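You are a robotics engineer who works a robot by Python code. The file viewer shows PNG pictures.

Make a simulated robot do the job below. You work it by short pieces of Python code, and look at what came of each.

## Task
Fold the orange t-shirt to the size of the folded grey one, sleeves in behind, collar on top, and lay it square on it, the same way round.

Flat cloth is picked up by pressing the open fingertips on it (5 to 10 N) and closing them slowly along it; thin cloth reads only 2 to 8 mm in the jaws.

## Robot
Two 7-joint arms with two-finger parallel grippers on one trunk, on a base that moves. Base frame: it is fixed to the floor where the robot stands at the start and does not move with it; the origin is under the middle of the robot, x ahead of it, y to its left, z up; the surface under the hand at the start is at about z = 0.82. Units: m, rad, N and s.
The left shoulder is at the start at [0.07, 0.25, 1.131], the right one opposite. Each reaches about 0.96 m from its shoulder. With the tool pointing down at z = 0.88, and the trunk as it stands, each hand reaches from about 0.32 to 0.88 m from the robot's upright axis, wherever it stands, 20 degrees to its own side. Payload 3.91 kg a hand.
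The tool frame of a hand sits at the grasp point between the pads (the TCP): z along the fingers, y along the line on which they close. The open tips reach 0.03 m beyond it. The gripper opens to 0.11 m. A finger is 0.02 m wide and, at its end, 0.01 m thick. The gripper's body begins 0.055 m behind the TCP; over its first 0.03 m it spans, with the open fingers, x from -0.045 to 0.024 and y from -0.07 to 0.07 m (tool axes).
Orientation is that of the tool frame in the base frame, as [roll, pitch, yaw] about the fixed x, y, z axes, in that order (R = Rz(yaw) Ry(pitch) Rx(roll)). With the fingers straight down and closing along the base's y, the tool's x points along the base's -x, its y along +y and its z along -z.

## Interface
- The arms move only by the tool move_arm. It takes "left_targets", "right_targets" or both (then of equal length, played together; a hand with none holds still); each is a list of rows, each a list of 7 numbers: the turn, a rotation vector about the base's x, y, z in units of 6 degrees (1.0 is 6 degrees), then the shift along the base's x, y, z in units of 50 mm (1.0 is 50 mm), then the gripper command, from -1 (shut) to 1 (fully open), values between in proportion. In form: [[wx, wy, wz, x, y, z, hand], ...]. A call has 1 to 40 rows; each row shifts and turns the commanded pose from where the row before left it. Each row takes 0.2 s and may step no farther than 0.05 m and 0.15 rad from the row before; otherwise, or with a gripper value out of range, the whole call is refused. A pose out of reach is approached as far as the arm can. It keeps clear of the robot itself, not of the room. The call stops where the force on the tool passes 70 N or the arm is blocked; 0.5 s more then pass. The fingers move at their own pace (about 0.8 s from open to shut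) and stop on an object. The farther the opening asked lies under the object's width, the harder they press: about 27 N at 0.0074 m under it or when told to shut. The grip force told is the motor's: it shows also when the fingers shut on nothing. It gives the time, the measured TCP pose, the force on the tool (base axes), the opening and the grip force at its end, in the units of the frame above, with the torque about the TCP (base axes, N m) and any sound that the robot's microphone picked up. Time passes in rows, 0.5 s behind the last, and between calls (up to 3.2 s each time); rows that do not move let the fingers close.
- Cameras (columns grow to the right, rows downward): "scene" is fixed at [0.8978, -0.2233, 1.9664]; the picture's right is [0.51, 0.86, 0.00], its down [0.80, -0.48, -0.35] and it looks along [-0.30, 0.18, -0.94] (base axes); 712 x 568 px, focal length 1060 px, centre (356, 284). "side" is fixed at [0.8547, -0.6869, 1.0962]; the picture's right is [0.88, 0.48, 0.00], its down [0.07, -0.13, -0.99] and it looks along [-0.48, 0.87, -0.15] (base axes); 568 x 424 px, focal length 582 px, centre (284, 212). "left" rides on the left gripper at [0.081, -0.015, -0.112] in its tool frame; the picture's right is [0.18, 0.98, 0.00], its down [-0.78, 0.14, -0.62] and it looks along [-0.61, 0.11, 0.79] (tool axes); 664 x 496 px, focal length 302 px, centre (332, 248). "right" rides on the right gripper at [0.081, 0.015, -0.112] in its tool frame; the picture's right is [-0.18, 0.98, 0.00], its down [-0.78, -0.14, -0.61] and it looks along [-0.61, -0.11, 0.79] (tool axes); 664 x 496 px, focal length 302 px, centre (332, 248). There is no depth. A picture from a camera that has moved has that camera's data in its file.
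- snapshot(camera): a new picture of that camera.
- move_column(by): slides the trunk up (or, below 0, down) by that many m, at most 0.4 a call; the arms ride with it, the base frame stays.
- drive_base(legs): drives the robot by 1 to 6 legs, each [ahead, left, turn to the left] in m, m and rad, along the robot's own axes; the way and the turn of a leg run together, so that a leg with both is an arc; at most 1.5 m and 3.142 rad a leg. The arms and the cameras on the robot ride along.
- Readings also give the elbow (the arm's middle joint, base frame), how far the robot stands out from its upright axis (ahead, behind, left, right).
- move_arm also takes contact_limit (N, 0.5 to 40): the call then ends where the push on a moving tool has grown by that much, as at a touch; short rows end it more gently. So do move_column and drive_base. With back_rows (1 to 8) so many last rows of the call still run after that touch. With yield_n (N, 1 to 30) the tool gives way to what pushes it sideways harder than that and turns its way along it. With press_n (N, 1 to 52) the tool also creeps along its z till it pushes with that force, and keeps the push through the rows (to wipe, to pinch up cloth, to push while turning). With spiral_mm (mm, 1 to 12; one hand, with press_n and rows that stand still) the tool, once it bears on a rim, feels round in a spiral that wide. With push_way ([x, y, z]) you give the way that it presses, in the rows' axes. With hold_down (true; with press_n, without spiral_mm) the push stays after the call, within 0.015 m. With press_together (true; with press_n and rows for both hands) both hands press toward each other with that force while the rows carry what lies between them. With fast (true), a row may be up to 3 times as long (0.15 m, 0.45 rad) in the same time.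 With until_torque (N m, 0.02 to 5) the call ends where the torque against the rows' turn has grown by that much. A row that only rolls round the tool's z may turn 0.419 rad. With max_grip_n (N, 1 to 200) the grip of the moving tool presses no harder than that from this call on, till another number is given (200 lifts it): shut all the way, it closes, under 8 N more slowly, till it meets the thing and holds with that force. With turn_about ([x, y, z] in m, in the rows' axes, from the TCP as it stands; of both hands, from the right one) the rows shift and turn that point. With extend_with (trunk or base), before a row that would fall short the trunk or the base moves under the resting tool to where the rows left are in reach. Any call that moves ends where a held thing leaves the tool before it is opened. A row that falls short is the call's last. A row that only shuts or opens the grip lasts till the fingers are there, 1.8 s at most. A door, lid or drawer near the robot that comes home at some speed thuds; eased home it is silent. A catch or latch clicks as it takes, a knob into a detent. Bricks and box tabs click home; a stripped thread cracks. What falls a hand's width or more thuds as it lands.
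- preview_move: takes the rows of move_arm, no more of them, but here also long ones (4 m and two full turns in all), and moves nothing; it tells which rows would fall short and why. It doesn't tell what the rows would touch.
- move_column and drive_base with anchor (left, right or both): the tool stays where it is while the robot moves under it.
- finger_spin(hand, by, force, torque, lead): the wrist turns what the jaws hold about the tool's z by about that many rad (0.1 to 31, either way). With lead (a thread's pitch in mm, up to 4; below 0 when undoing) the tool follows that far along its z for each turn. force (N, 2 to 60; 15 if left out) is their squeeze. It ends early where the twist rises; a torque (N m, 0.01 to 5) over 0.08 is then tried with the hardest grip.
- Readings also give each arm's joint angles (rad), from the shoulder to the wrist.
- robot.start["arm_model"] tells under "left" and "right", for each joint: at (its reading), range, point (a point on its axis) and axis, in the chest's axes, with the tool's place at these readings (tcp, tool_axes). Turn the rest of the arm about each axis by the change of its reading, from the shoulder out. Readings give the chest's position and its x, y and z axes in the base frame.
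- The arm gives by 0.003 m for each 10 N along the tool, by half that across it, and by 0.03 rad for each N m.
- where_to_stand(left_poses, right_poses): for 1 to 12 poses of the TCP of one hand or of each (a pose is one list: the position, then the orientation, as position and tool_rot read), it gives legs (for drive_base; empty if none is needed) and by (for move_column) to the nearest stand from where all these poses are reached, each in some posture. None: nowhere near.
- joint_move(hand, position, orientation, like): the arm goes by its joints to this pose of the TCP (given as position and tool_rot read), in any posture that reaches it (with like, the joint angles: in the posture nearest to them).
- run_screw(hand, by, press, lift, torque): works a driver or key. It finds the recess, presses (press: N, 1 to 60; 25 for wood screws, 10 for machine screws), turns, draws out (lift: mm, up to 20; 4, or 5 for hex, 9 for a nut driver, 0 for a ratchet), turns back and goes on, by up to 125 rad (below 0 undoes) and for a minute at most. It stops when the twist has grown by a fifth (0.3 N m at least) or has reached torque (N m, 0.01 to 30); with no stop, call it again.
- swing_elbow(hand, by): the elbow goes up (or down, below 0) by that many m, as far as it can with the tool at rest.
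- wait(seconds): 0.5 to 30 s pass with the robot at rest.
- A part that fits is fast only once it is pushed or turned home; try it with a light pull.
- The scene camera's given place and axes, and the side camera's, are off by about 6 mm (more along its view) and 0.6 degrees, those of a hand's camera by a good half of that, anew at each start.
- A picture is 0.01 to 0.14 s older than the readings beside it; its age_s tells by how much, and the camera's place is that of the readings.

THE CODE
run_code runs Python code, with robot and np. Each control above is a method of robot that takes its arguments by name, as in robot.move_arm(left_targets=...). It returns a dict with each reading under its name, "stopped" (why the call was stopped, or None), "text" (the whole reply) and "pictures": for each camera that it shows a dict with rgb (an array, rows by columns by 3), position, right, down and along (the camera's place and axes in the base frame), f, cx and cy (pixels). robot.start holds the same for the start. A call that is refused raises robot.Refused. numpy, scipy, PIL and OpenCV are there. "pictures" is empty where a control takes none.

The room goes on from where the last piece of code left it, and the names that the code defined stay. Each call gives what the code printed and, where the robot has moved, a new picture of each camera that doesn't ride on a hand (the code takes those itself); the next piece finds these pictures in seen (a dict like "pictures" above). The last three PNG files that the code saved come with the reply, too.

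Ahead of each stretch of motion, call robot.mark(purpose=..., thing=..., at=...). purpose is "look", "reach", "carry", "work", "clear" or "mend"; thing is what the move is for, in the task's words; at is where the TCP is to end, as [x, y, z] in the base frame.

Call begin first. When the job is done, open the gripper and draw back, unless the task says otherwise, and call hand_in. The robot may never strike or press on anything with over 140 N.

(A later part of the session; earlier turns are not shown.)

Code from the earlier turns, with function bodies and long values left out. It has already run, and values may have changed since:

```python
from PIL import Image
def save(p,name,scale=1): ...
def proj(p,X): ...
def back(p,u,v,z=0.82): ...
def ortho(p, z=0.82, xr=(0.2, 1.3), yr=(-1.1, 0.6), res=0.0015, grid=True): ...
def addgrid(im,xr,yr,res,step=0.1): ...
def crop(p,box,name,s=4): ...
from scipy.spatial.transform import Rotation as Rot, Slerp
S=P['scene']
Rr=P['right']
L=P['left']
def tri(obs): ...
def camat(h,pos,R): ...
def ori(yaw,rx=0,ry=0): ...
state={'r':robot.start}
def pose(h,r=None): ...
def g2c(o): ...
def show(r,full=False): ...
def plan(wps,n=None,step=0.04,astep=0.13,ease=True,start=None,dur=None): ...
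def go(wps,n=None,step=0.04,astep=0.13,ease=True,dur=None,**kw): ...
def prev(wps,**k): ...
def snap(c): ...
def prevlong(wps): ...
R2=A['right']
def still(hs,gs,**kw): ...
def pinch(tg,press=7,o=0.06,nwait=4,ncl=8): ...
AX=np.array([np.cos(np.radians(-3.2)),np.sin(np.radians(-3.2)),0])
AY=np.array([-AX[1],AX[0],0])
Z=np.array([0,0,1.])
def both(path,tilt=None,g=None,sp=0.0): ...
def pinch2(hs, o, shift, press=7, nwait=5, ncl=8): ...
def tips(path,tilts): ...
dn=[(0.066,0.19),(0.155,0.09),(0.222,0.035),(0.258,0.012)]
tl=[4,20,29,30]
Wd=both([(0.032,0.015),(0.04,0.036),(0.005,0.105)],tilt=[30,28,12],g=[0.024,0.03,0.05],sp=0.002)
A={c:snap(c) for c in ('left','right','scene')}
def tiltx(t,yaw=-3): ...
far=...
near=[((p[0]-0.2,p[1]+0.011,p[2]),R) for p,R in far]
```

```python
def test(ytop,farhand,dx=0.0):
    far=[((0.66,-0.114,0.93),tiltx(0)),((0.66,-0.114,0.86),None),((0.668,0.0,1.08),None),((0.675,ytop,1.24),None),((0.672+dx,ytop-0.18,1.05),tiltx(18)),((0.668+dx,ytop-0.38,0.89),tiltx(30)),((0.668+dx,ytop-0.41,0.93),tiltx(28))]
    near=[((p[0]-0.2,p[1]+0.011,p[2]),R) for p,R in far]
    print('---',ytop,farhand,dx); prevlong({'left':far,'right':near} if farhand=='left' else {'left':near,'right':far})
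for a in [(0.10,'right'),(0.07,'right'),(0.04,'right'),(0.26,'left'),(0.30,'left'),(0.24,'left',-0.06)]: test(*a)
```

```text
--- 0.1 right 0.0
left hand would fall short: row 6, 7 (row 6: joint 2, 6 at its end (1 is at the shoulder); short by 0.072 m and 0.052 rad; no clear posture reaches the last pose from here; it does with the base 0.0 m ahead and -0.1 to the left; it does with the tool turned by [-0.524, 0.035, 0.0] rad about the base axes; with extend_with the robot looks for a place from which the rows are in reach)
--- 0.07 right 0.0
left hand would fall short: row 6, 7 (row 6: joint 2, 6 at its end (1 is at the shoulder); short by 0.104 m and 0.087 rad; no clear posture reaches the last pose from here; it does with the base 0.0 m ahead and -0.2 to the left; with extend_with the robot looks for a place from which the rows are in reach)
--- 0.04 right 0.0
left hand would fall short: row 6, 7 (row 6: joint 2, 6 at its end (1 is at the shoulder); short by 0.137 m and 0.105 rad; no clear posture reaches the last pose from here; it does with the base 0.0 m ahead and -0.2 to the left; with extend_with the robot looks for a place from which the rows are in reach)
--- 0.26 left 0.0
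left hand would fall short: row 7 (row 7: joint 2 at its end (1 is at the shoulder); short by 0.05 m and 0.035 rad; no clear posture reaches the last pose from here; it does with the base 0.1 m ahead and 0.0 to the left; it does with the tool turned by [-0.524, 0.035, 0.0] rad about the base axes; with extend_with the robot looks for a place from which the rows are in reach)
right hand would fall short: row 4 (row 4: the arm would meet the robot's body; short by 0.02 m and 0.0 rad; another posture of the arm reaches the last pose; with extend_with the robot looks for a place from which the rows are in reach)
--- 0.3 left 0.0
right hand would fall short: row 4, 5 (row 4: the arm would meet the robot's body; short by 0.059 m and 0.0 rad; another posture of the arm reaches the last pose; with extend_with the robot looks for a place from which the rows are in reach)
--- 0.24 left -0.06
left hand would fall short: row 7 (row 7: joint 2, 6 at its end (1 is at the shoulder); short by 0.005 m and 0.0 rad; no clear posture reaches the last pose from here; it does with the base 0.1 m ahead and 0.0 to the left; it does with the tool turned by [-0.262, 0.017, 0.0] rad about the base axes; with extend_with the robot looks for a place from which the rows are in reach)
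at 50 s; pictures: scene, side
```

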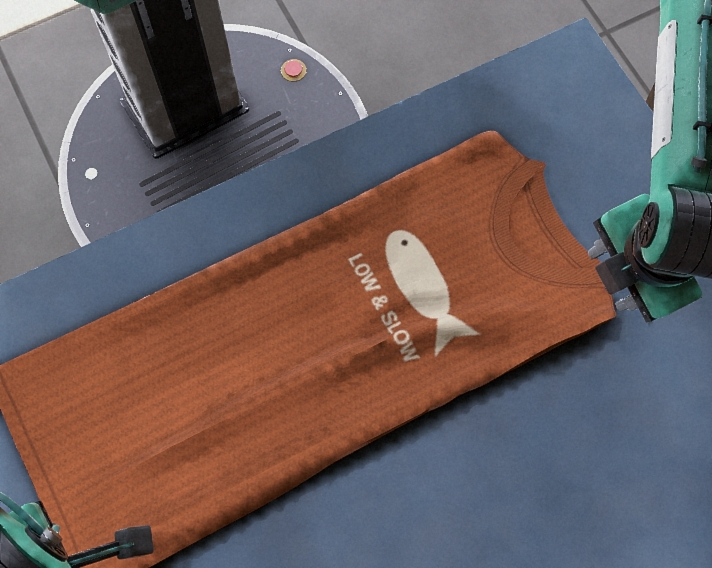

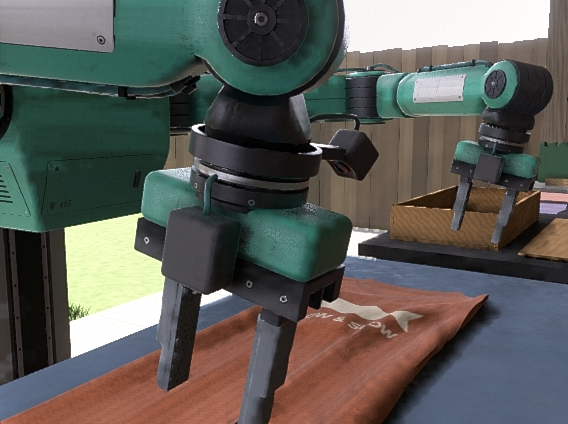

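```python
Wd={'left':[((0.665,-0.07,0.94),ori(-13),0.07),((0.66,-0.117,0.885),ori(-3),0.07)],'right':[((0.48,-0.15,0.94),ori(-13),0.07),((0.46,-0.107,0.885),ori(-3),0.07)]}
r=prev(Wd)
if 'every row' in r['text']:
    robot.mark(purpose='reach',thing='orange t-shirt, cross fold line at both edges',at=[0.66,-0.117,0.86])
    go(Wd)
    A={c:snap(c) for c in ('left','right')}
    save(A['left'],'l.png',1.5);save(A['right'],'r.png',1.5)
```

```text
15 rows: every row is in reach
stopped: None t 53.3
left [0.6597, -0.1171, 0.885] [3.14  0.    3.091] F [0.4, -0.2, -0.1] open 0.0698 gf 0.0 elbow [0.467, 0.1999, 1.1248]
right [0.459, -0.1068, 0.8852] [ 3.138 -0.002  3.082] F [-0.1, -0.4, 0.0] open 0.0707 gf 0.1 elbow [0.4071, -0.465, 1.1601]
at 53 s; pictures: scene, side, l.png, r.png
```

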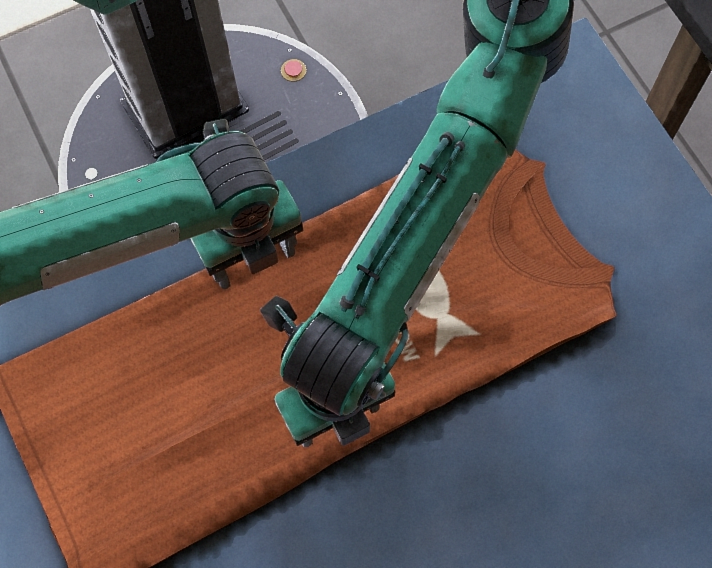

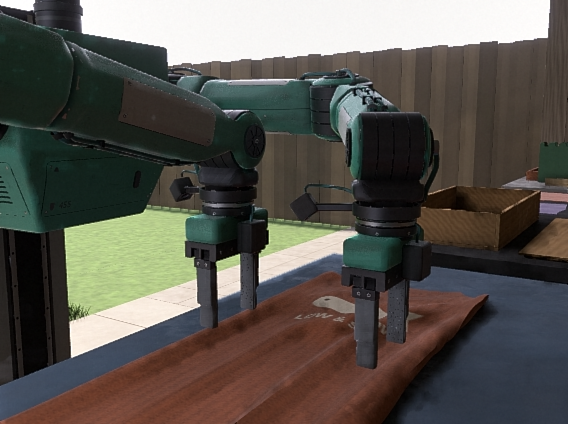

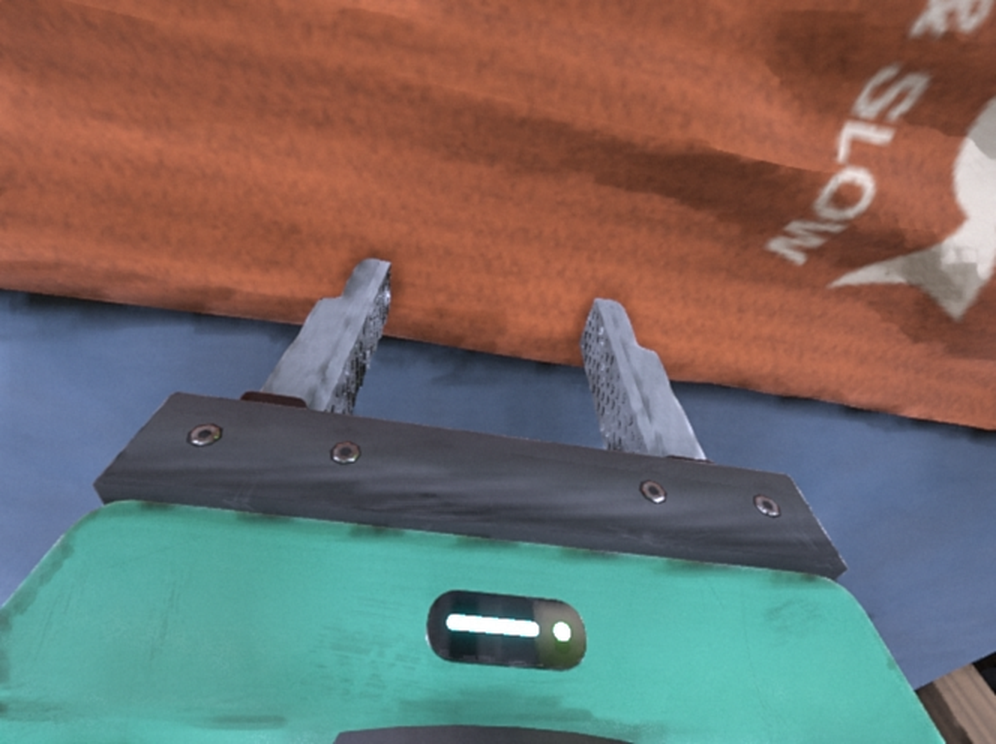

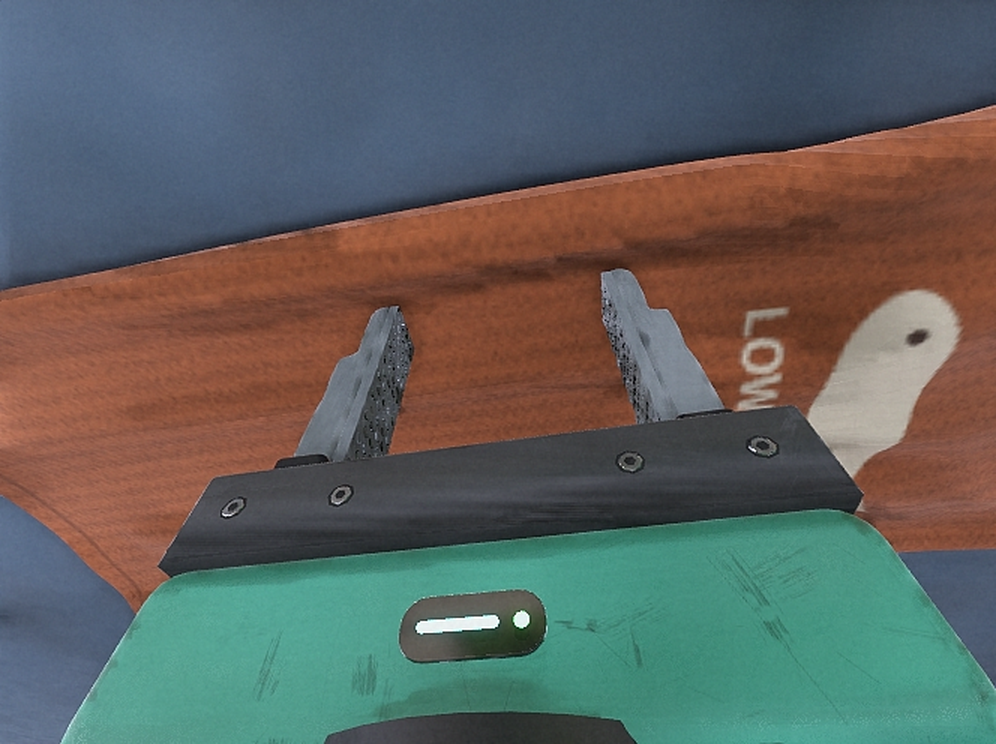

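```python
for z in (0.835,0.845): print(back(A['right'],480/1.5,194/1.5,z),back(A['left'],490/1.5,352/1.5,z))
go({'left':[((0.660,-0.117,0.863),ori(-3),0.07)],'right':[((0.459,-0.107,0.861),ori(-3),0.07)]},n=3,ease=False)
r=still(['left','right'],[0.07]*5,press_n=8)
if all(r[h+'_contact_force'][2]>5 for h in ('left','right')):
    r=pinch2(['left','right'],0.07,{'left':0.028*AY,'right':0.028*AY},press=8,nwait=1,ncl=12)
A={c:snap(c) for c in ('left','right')}
save(A['left'],'l.png',1.5);save(A['right'],'r.png',1.5)
```

```text
[ 0.4235 -0.1054  0.835 ] [ 0.6915 -0.1159  0.835 ]
[ 0.4207 -0.1043  0.845 ] [ 0.6845 -0.1166  0.845 ]
stopped: None t 55.0
left [0.6605, -0.1163, 0.8632] [3.14  0.    3.091] F [0.3, 0.3, 0.1] open 0.0698 gf 0.1 elbow [0.467, 0.1981, 1.1159]
right [0.4594, -0.1077, 0.8607] [ 3.136 -0.002  3.089] F [0.0, 0.0, 0.1] open 0.0693 gf 0.3 elbow [0.4089, -0.462, 1.15]
stopped: None t 56.2
left [0.6603, -0.1167, 0.8587] [3.142 0.003 3.091] F [1.2, 0.5, 9.3] open 0.0698 gf 0.2 elbow [0.4672, 0.197, 1.112]
right [0.4594, -0.1072, 0.8554] [3.138 0.    3.089] F [0.7, -0.2, 7.4] open 0.0693 gf 0.7 elbow [0.41, -0.4609, 1.147]
stopped: None t 59.8
left [0.6615, -0.0899, 0.8591] [-3.138  0.003  3.089] F [-1.1, -0.8, 8.8] open 0.01 gf 26.2 elbow [0.469, 0.225, 1.112]
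right [0.4607, -0.0798, 0.8564] [3.138 0.002 3.094] F [-0.4, -2.4, 7.7] open 0.0088 gf 23.8 elbow [0.424, -0.4361, 1.1439]
at 60 s; pictures: scene, side, l.png, r.png
```

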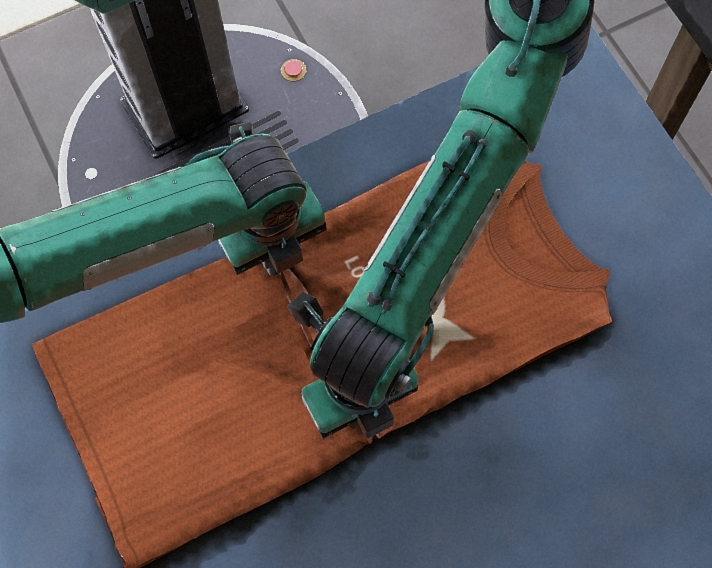

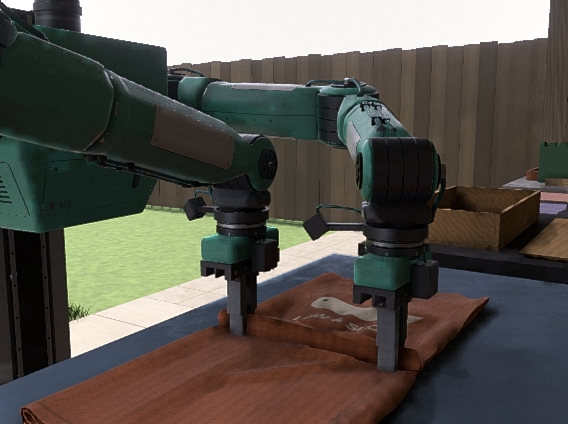

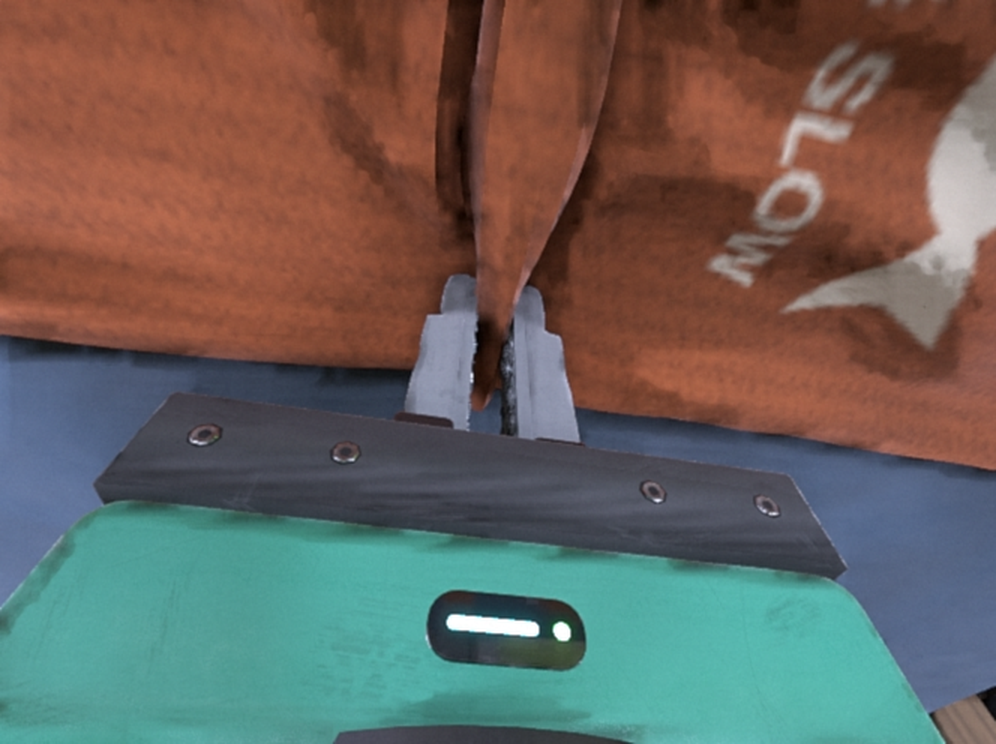

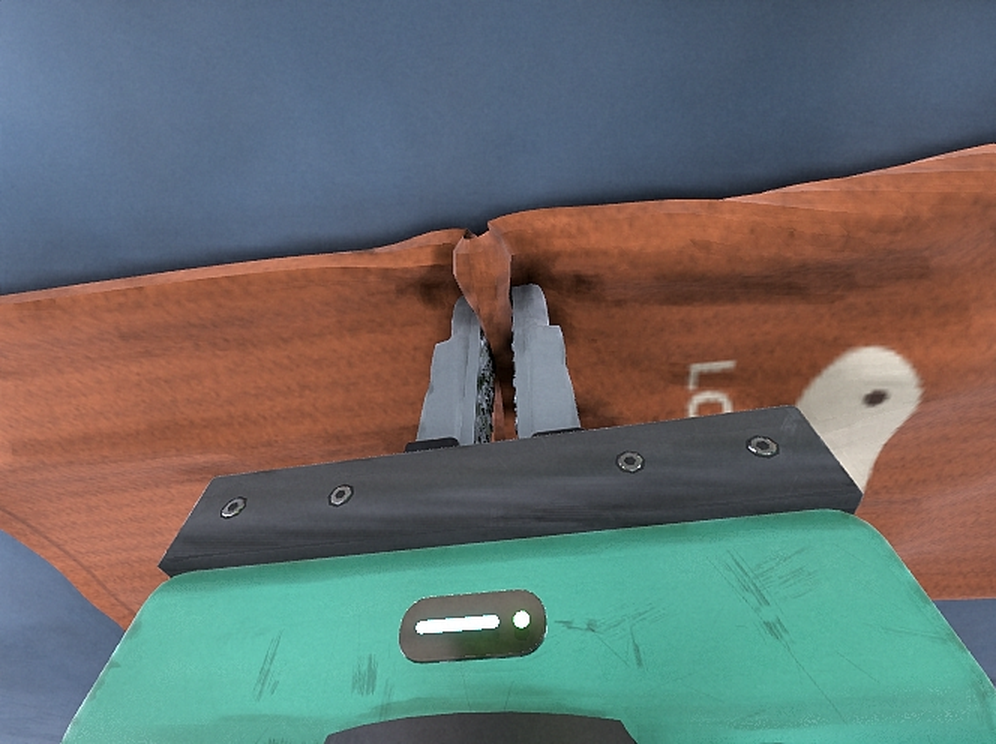

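```python
pL=np.array([0.6615,-0.0899,0.858]);pR=np.array([0.4607,-0.0798,0.856])
def two(path,tl,sp=0.0015,g=None):
    Wd={'left':[],'right':[]}
    for i,((a,h),t) in enumerate(zip(path,tl)):
        o=tiltx(t)
        Wd['left'].append((pL+a*AY+h*Z+sp*AX,o,g[i] if g else None));Wd['right'].append((pR+a*AY+h*Z-sp*AX,o,g[i] if g else None))
    return Wd
up=[(0.015,0.04),(0.055,0.10),(0.14,0.20),(0.23,0.28),(0.30,0.34),(0.32,0.395)];tu=[0,0,0,2,5,8]
dn=[(0.31,0.365),(0.15,0.2),(0.02,0.075),(-0.045,0.04),(-0.07,0.06),(-0.06,0.12)];td=[9,20,29,30,26,10]
prevlong(two(up+dn,tu+td))
r=prev(two(up,tu),step=0.025)
if 'every row' in r['text']:
    robot.mark(purpose='carry',thing='orange t-shirt, lifted at its cross fold',at=[0.68,0.23,1.25])
    go(two(up,tu),step=0.025)
    A={c:snap(c) for c in ('left','right')}
    save(A['left'],'l.png',1.5);save(A['right'],'r.png',1.5)
```

```text
left hand would fall short: row 10, 11 (row 10: joint 2 at its end (1 is at the shoulder); short by 0.01 m and 0.0 rad; another posture of the arm reaches the last pose; with extend_with the robot looks for a place from which the rows are in reach)
23 rows: every row is in reach
stopped: None t 65.6
left [0.6818, 0.2301, 1.2493] [ 3.    -0.002  3.091] F [0.2, 0.1, -0.8] open 0.0097 gf 25.6 elbow [0.3769, 0.3979, 1.34]
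right [0.4774, 0.2398, 1.2474] [3.004 0.    3.084] F [0.5, -0.3, -0.7] open 0.0077 gf 21.1 elbow [0.3992, -0.1341, 1.3271]
at 66 s; pictures: scene, side, l.png, r.png
```

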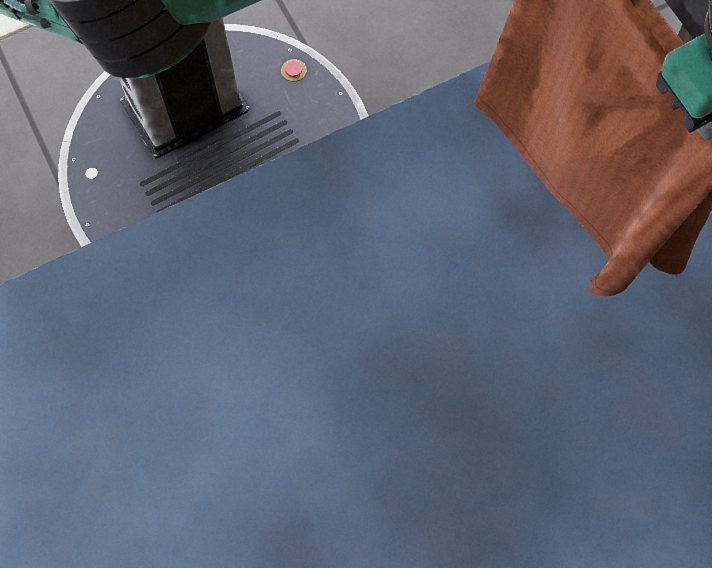

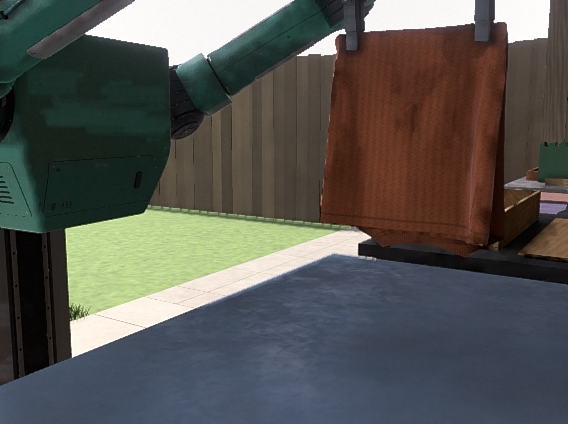

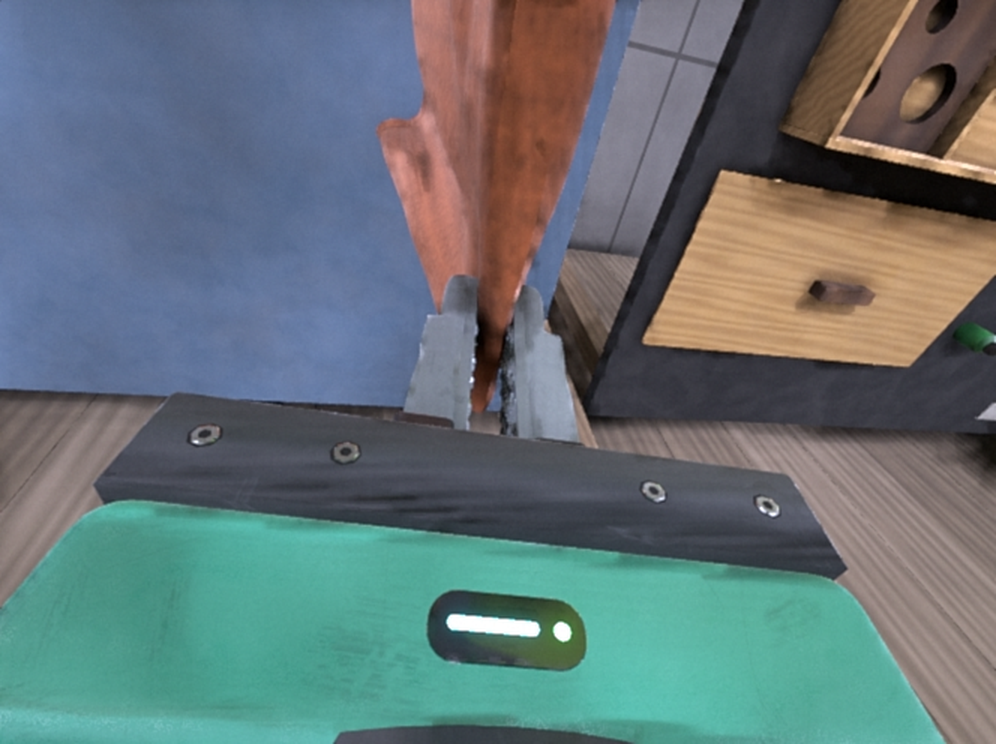

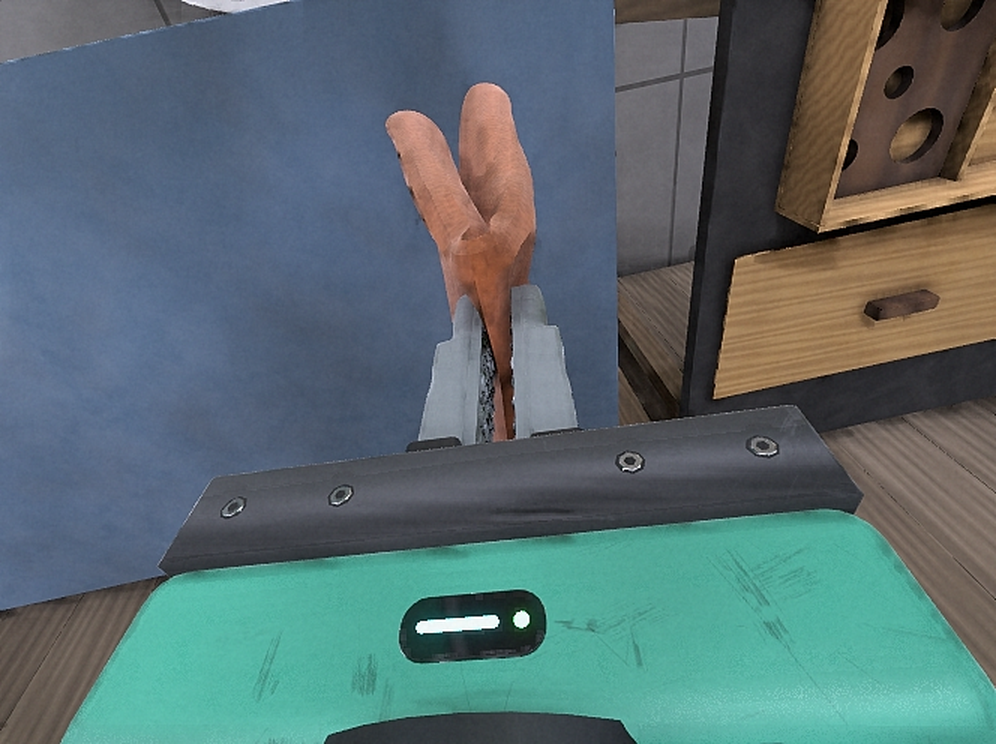

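```python
def backy(p,u,v,y):
    d=p['along']+(u-p['cx'])/p['f']*p['right']+(v-p['cy'])/p['f']*p['down']
    return p['position']+d*(y-p['position'][1])/d[1]
sd=seen['side']
print('collar',backy(sd,378,247,0.27),backy(sd,465,256,0.27),'hem',backy(sd,321,221,0.2),backy(sd,488,246,0.18),'tips',backy(sd,352,50,0.243),backy(sd,482,41,0.233))
print(tri([(sd,(321,221)),(seen['scene'],(476,104))]),tri([(sd,(486,246)),(seen['scene'],(605,295))]))
crop(sd,(300,0,540,280),'b.png',3.5)
GA=np.radians(-1.4);GX=np.array([np.cos(GA),np.sin(GA),0]);GY=np.array([-GX[1],GX[0],0])
G0=np.array([0.469,-0.935,0.845])  # middle of grey's bottom edge, top face
HW=0.102
def lay(path,tl,g=None,off=np.zeros(3),G0=G0):
    Wd={'left':[],'right':[]}
    for i,((s,h),t) in enumerate(zip(path,tl)):
        o=tiltx(t,np.degrees(GA)); c=G0+s*GY+(h)*Z-0.03*o.apply([0,0,1])+off   # (s,h): fingertips from the bottom edge / over the top face
        Wd['left'].append((c+HW*GX,o,g[i] if g else None));Wd['right'].append((c-HW*GX,o,g[i] if g else None))
    return Wd
lp=[(0.385,0.325),(0.335,0.28),(0.19,0.15),(0.085,0.06),(0.033,0.022),(0.012,0.032),(0.004,0.055),(0.02,0.12)];lt=[10,12,22,29,30,30,26,10]
for b in [(-0.07,-0.80),(-0.07,-0.82),(-0.09,-0.82),(-0.09,-0.84),(-0.07,-0.84)]:
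    print(b);prevlong(lay(lp,lt,off=-np.array([*b,0])))
```

```text
collar [0.5172 0.27   0.8799] [0.6663 0.27   0.8804] hem [0.4393 0.2    0.9302] [0.7157 0.18   0.919 ] tips [0.4729 0.243  1.2151] [0.683  0.233  1.2149]
[0.4412 0.2008 0.9297] [0.7049 0.1996 0.9152]
(-0.07, -0.8)
left hand would fall short: row 6 (row 6: joint 2 at its end (1 is at the shoulder); short by 0.006 m and 0.0 rad; another posture of the arm reaches the last pose; with extend_with the robot looks for a place from which the rows are in reach)
(-0.07, -0.82)
every row is in reach
(-0.09, -0.82)
every row is in reach
(-0.09, -0.84)
every row is in reach
(-0.07, -0.84)
every row is in reach
at 66 s; pictures: scene, side, b.png
```

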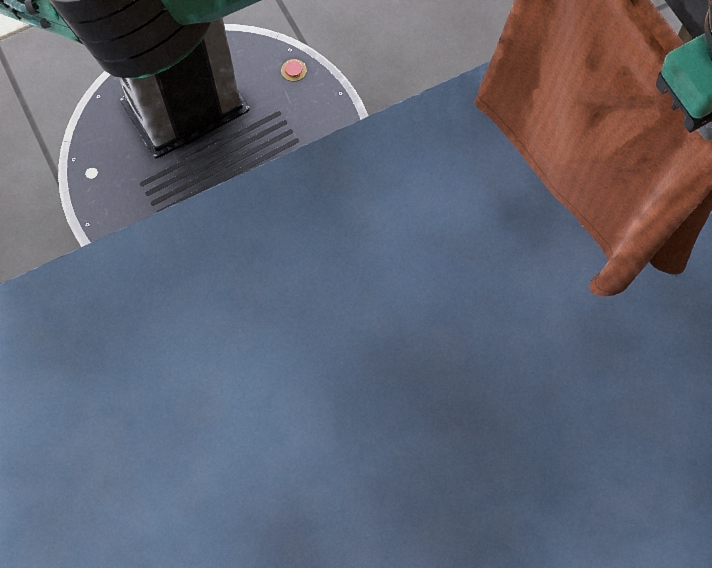

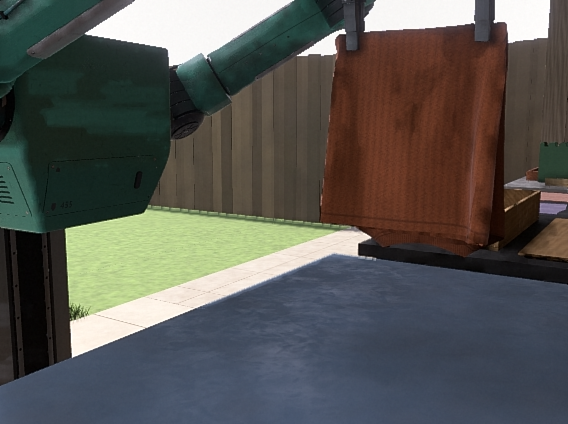

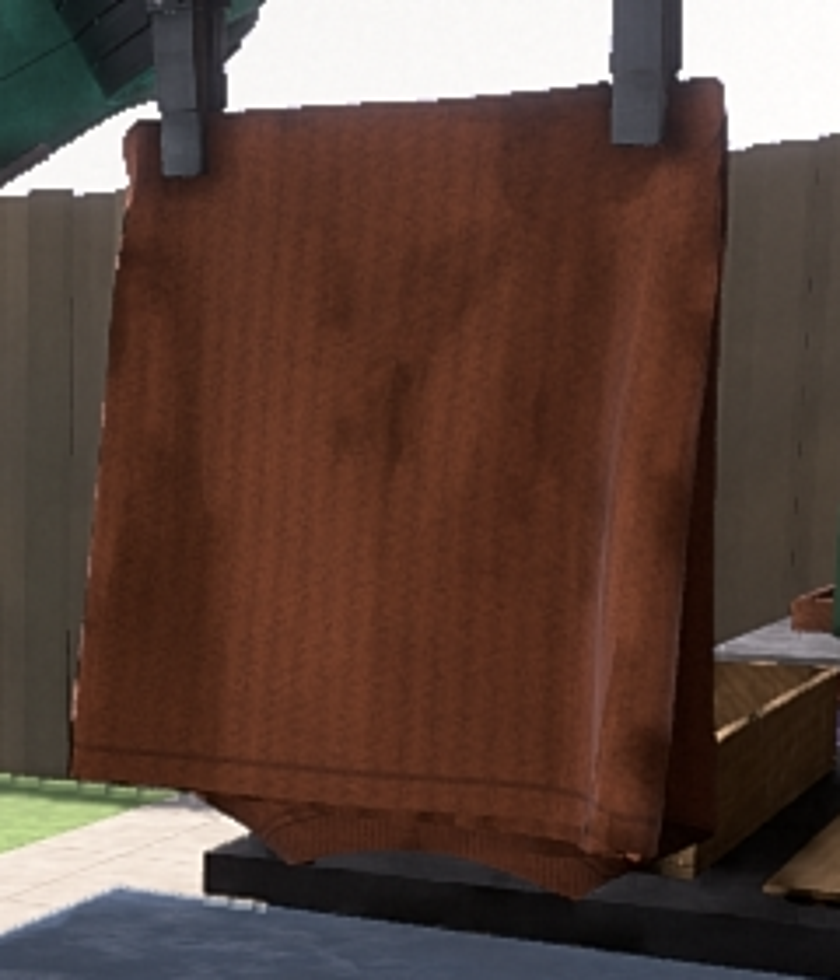

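```python
robot.mark(purpose='carry',thing='orange t-shirt, to the grey one',at=[0.595,-0.59,1.25])
r=robot.drive_base(legs=[[-0.085,-0.82,0.0]]);state['r']=r;show(r);print(r['robot x, y, heading'])
A={c:snap(c) for c in ('left','right')}
save(A['left'],'l.png',1.5);save(A['right'],'r.png',1.5)
```

```text
stopped: None t 70.6
left [0.5921, -0.5915, 1.2495] [ 2.998 -0.002  3.082] F [-0.6, -0.4, -0.7] open 0.0097 gf 26.1 elbow [0.2902, -0.4191, 1.34]
right [0.3886, -0.5801, 1.2476] [3.002 0.    3.077] F [0.0, -0.7, -0.6] open 0.0077 gf 21.3 elbow [0.3069, -0.9511, 1.3271]
[-0.0887, -0.814, -0.004]
at 71 s; pictures: scene, side, l.png, r.png
```

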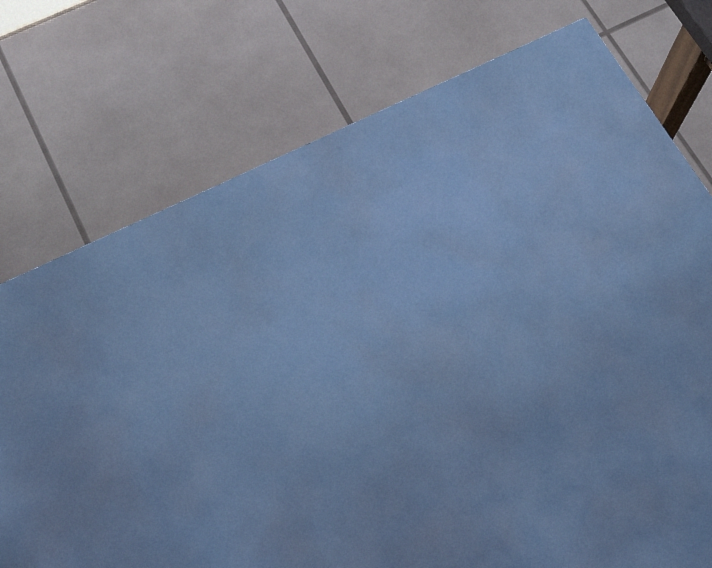

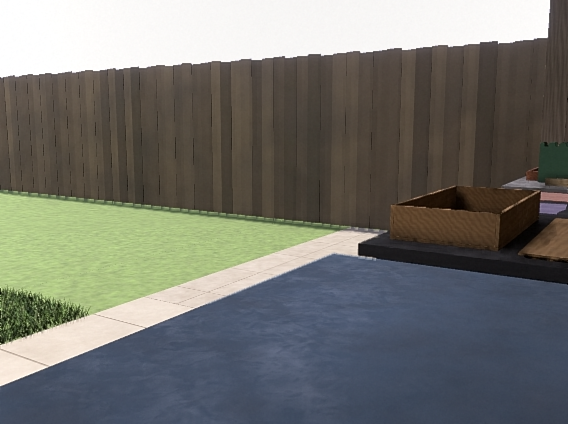

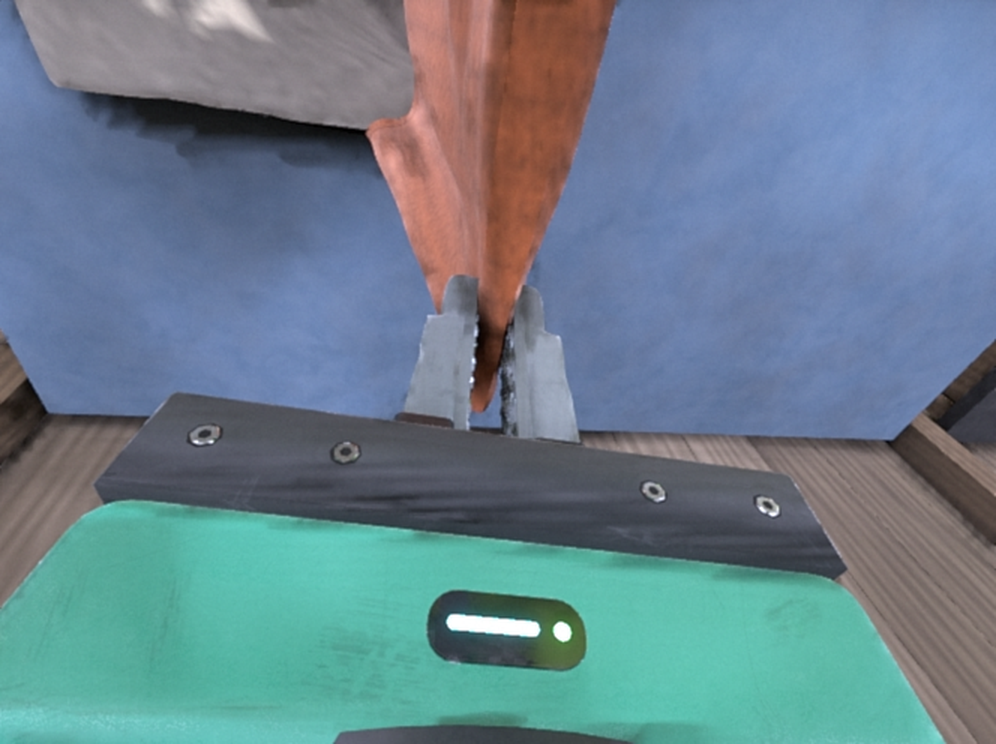

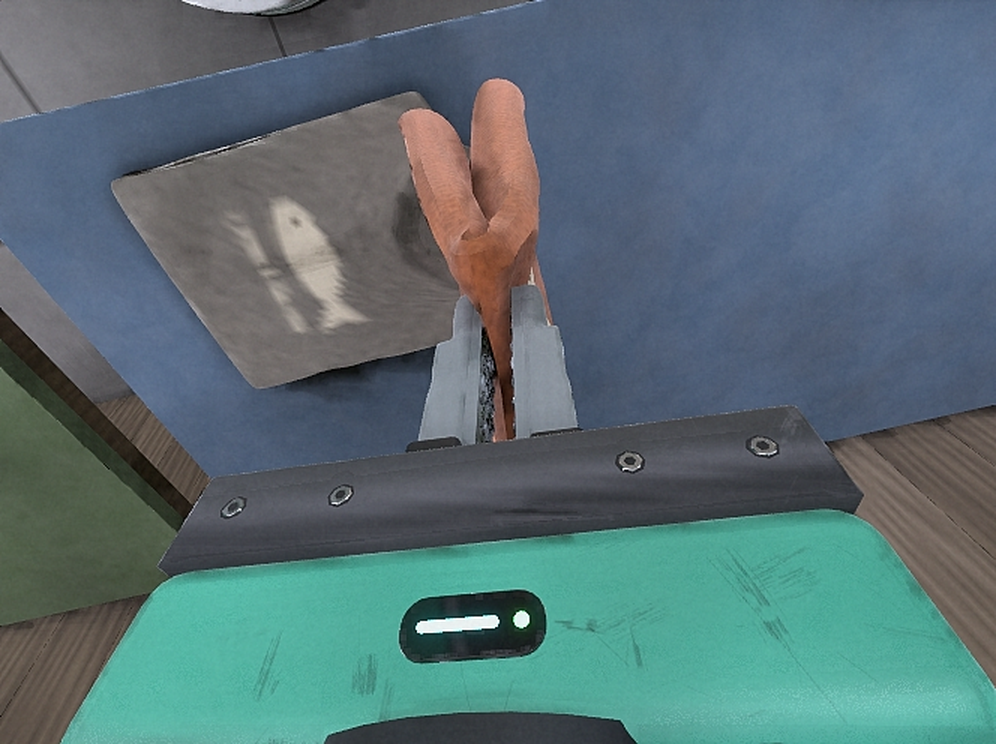

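```python
R3=A['right'];L3=A['left']
for z in (0.84,0.845,0.85):
    print(z,'botN',back(R3,109/1.5,182/1.5,z)[:2],'botF',back(R3,255/1.5,391/1.5,z)[:2],'shN',back(R3,417/1.5,91/1.5,z)[:2],'edgeF',back(R3,435/1.5,347/1.5,z)[:2],'| L botF',back(L3,52/1.5,87/1.5,z)[:2],'edgeF',back(L3,365/1.5,130/1.5,z)[:2])
print('tri botN',tri([(R3,(109/1.5,182/1.5)),(R2,(436/1.5,384/1.5))]),'botF',tri([(R3,(255/1.5,391/1.5)),(R2,(621/1.5,354/1.5))]),tri([(R3,(255/1.5,391/1.5)),(L3,(52/1.5,87/1.5))]),'shN',tri([(R3,(417/1.5,91/1.5)),(R2,(329/1.5,240/1.5))]),'eye',tri([(R3,(296/1.5,222/1.5)),(R2,(464/1.5,321/1.5))]))
print('hem near',back(R3,402/1.5,117/1.5,0.93),'shoulder near',back(R3,497/1.5,80/1.5,0.91),'hem far',back(L3,368/1.5,130/1.5,0.917))
Image.fromarray(ortho(R3,z=0.845,xr=(0.2,0.8),yr=(-1.1,-0.4),res=0.0007)).save('ro.png')
```

```text
0.84 botN [ 0.3416 -0.9122] botF [ 0.6192 -0.9257] shN [ 0.3465 -0.5936] edgeF [ 0.6318 -0.6731] | L botF [ 0.6062 -0.9295] edgeF [ 0.6158 -0.6636]
0.845 botN [ 0.3413 -0.909 ] botF [ 0.6162 -0.9223] shN [ 0.3461 -0.5934] edgeF [ 0.6287 -0.6721] | L botF [ 0.6053 -0.9264] edgeF [ 0.6147 -0.6631]
0.85 botN [ 0.341  -0.9057] botF [ 0.6132 -0.9189] shN [ 0.3457 -0.5932] edgeF [ 0.6256 -0.6712] | L botF [ 0.6043 -0.9234] edgeF [ 0.6137 -0.6626]
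tri botN [ 0.3394 -0.8971  0.8624] botF [ 0.6061 -0.9113  0.8608] [ 0.6002 -0.9068  0.8724] shN [ 0.3455 -0.5933  0.8626] eye [ 0.4225 -0.754   0.8629]
hem near [ 0.3537 -0.6084  0.93  ] shoulder near [ 0.3508 -0.5236  0.91  ] hem far [ 0.5996 -0.6536  0.917 ]
at 71 s; pictures: ro.png
```

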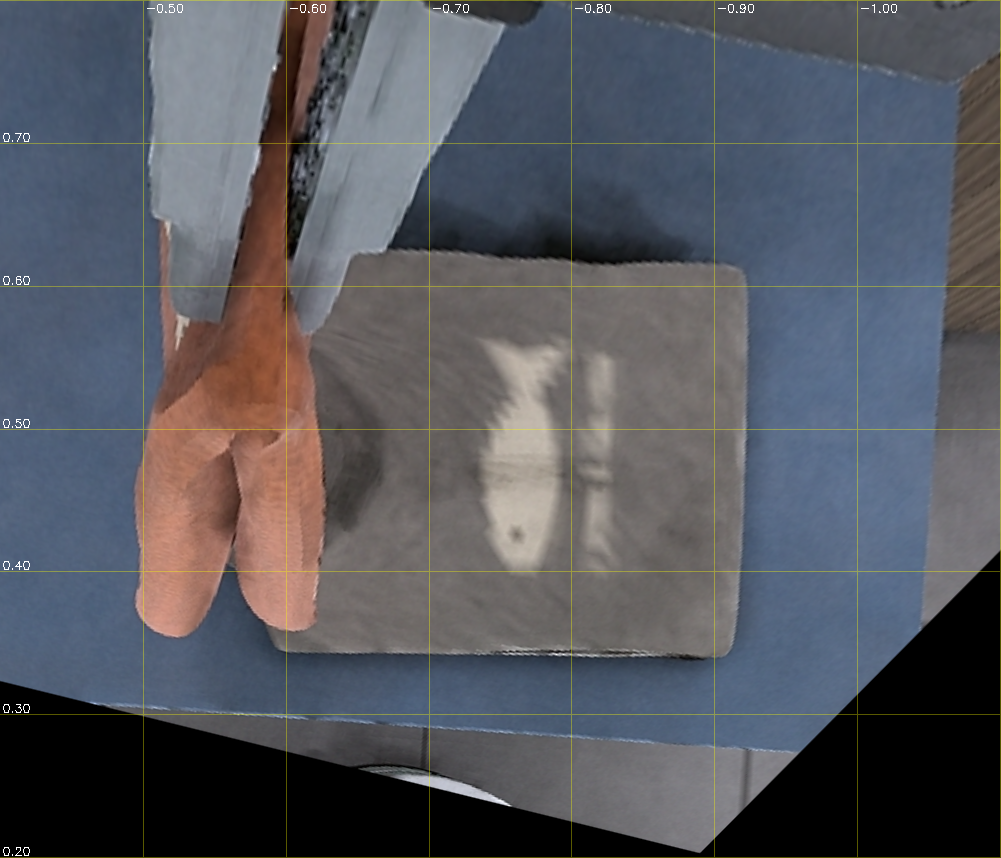

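```python
print('tail tip',tri([(Rr,(22.5,265)),(R2,(383.75,190.5))]), tri([(R3,(367/1.5,322/1.5)),(R2,(383.75,190.5))]),tri([(R3,(367/1.5,322/1.5)),(Rr,(22.5,265))]))
print('neck low',tri([(Rr,(31,181)),(R2,(316,158.5))]))
zt=0.822
print('R2 table',[back(R2,u/1.5,v/1.5,zt)[:2] for u,v in [(428,407),(700,372),(865,343),(120,0),(320,268),(995,232)]])
print('R3 table',[back(R3,u/1.5,v/1.5,zt)[:2] for u,v in [(0,238),(208,476),(0,123),(540,1),(835,440),(995,407)]])
print('L3 table',[back(L3,u/1.5,v/1.5,zt)[:2] for u,v in [(48,412),(0,332),(893,440),(995,338)]])
print('L1 table',[back(L,u/1.5,v/1.5,zt)[:2] for u,v in [(995,28),(930,172),(762,383)]])
print('R1 table',[back(Rr,u/1.5,v/1.5,zt)[:2] for u,v in [(77,611),(0,563),(0,27),(170,2)]])
print('scene table',[back(S,u,v,zt)[:2] for u,v in [(585,18),(711,192),(0,283)]])
crop(R3,(50,40,330,280),'a.png',4)
```

```text
tail tip [ 0.5537 -0.7339  0.8563] [ 0.5545 -0.734   0.8619] [ 0.5595 -0.7386  0.8499]
neck low [ 0.4566 -0.686   0.7993]
R2 table [array([ 0.2688, -1.0563]), array([ 0.7573, -1.1094]), array([ 1.0241, -1.1067]), array([ 0.3097, -0.421 ]), array([ 0.2913, -0.6637]), array([ 1.0472, -0.8493])]
R3 table [array([ 0.3612, -1.0643]), array([ 0.7565, -1.094 ]), array([ 0.2729, -0.9768]), array([ 0.3092, -0.4589]), array([ 1.1043, -0.0144]), array([1.1375, 0.3108])]
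L3 table [array([ 1.0172, -1.1169]), array([ 0.8827, -1.11  ]), array([1.1195, 0.3931]), array([0.8548, 0.403 ])]
L1 table [array([0.354 , 0.4039]), array([0.4341, 0.4282]), array([0.6383, 0.4148])]
R1 table [array([ 1.0075, -1.099 ]), array([ 0.8492, -1.096 ]), array([ 0.2993, -0.5475]), array([ 0.3087, -0.4335])]
scene table [array([0.3616, 0.4333]), array([0.6398, 0.4216]), array([ 0.3147, -0.356 ])]
at 71 s; pictures: a.png
```

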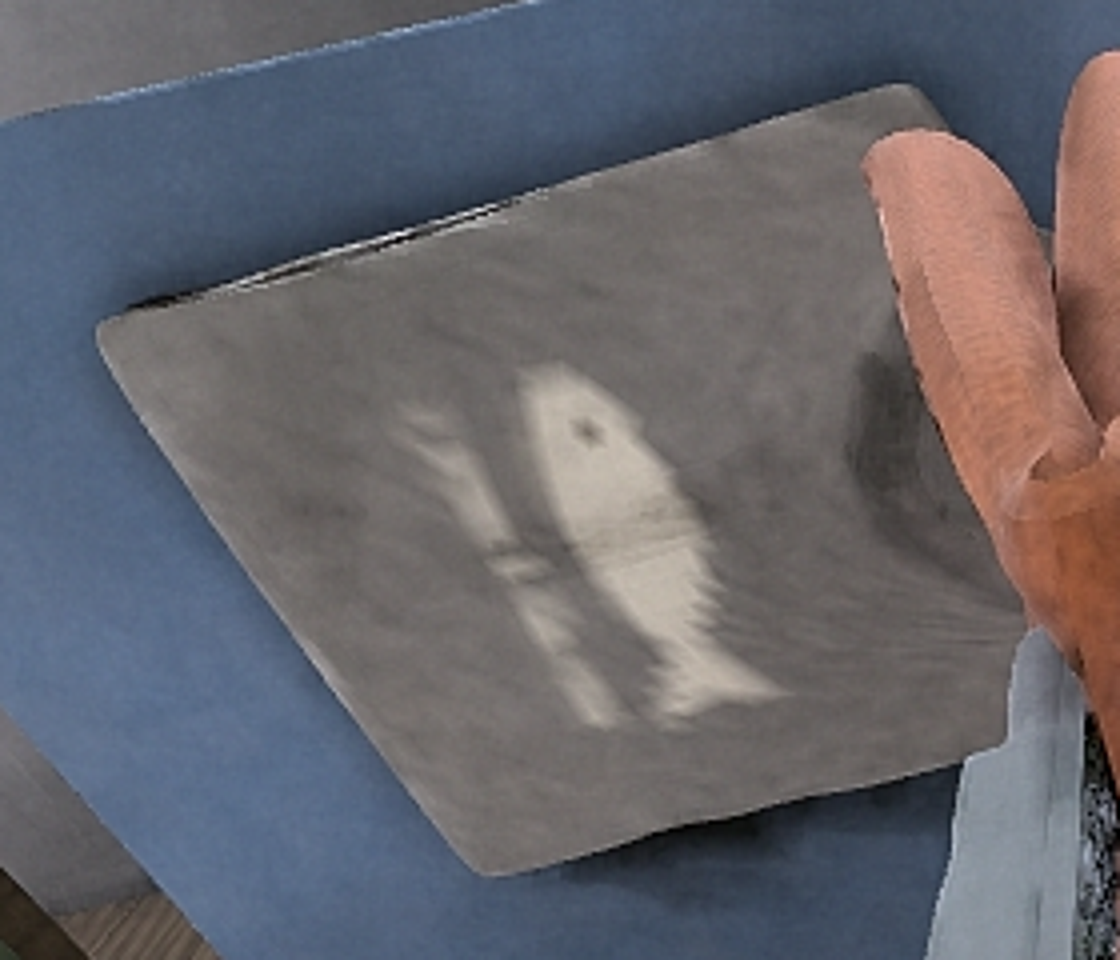

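```python
GA=np.radians(-1.9);GX=np.array([np.cos(GA),np.sin(GA),0]);GY=np.array([-GX[1],GX[0],0])
G0=np.array([0.474,-0.913,0.858])
lp=[(0.385,0.345),(0.38,0.305),(0.325,0.268),(0.195,0.15),(0.085,0.06),(0.028,0.021),(0.008,0.031),(0.0,0.055),(0.02,0.12)];lt=[11,13,16,23,29,30,30,26,10]
r=prevlong(lay(lp,lt,G0=G0))
if 'every row' in r['text']:
    robot.mark(purpose='carry',thing='orange t-shirt: lay it on the grey one, hem half under',at=[0.576,-0.903,0.905])
    go(lay(lp[:4],lt[:4],G0=G0),step=0.02)
    A={c:snap(c) for c in ('left','right')}
    save(A['left'],'l.png',1.5);save(A['right'],'r.png',1.5)
```

```text
every row is in reach
stopped: None t 78.0
left [0.5823, -0.7325, 1.0355] [2.745 0.003 3.107] F [-0.2, 0.1, -0.3] open 0.0095 gf 24.9 elbow [0.352, -0.5138, 1.2721]
right [0.378, -0.7251, 1.0357] [ 2.742 -0.002  3.109] F [0.3, -0.2, 0.1] open 0.0075 gf 20.8 elbow [0.3589, -1.169, 1.1941]
at 78 s; pictures: scene, side, l.png, r.png
```

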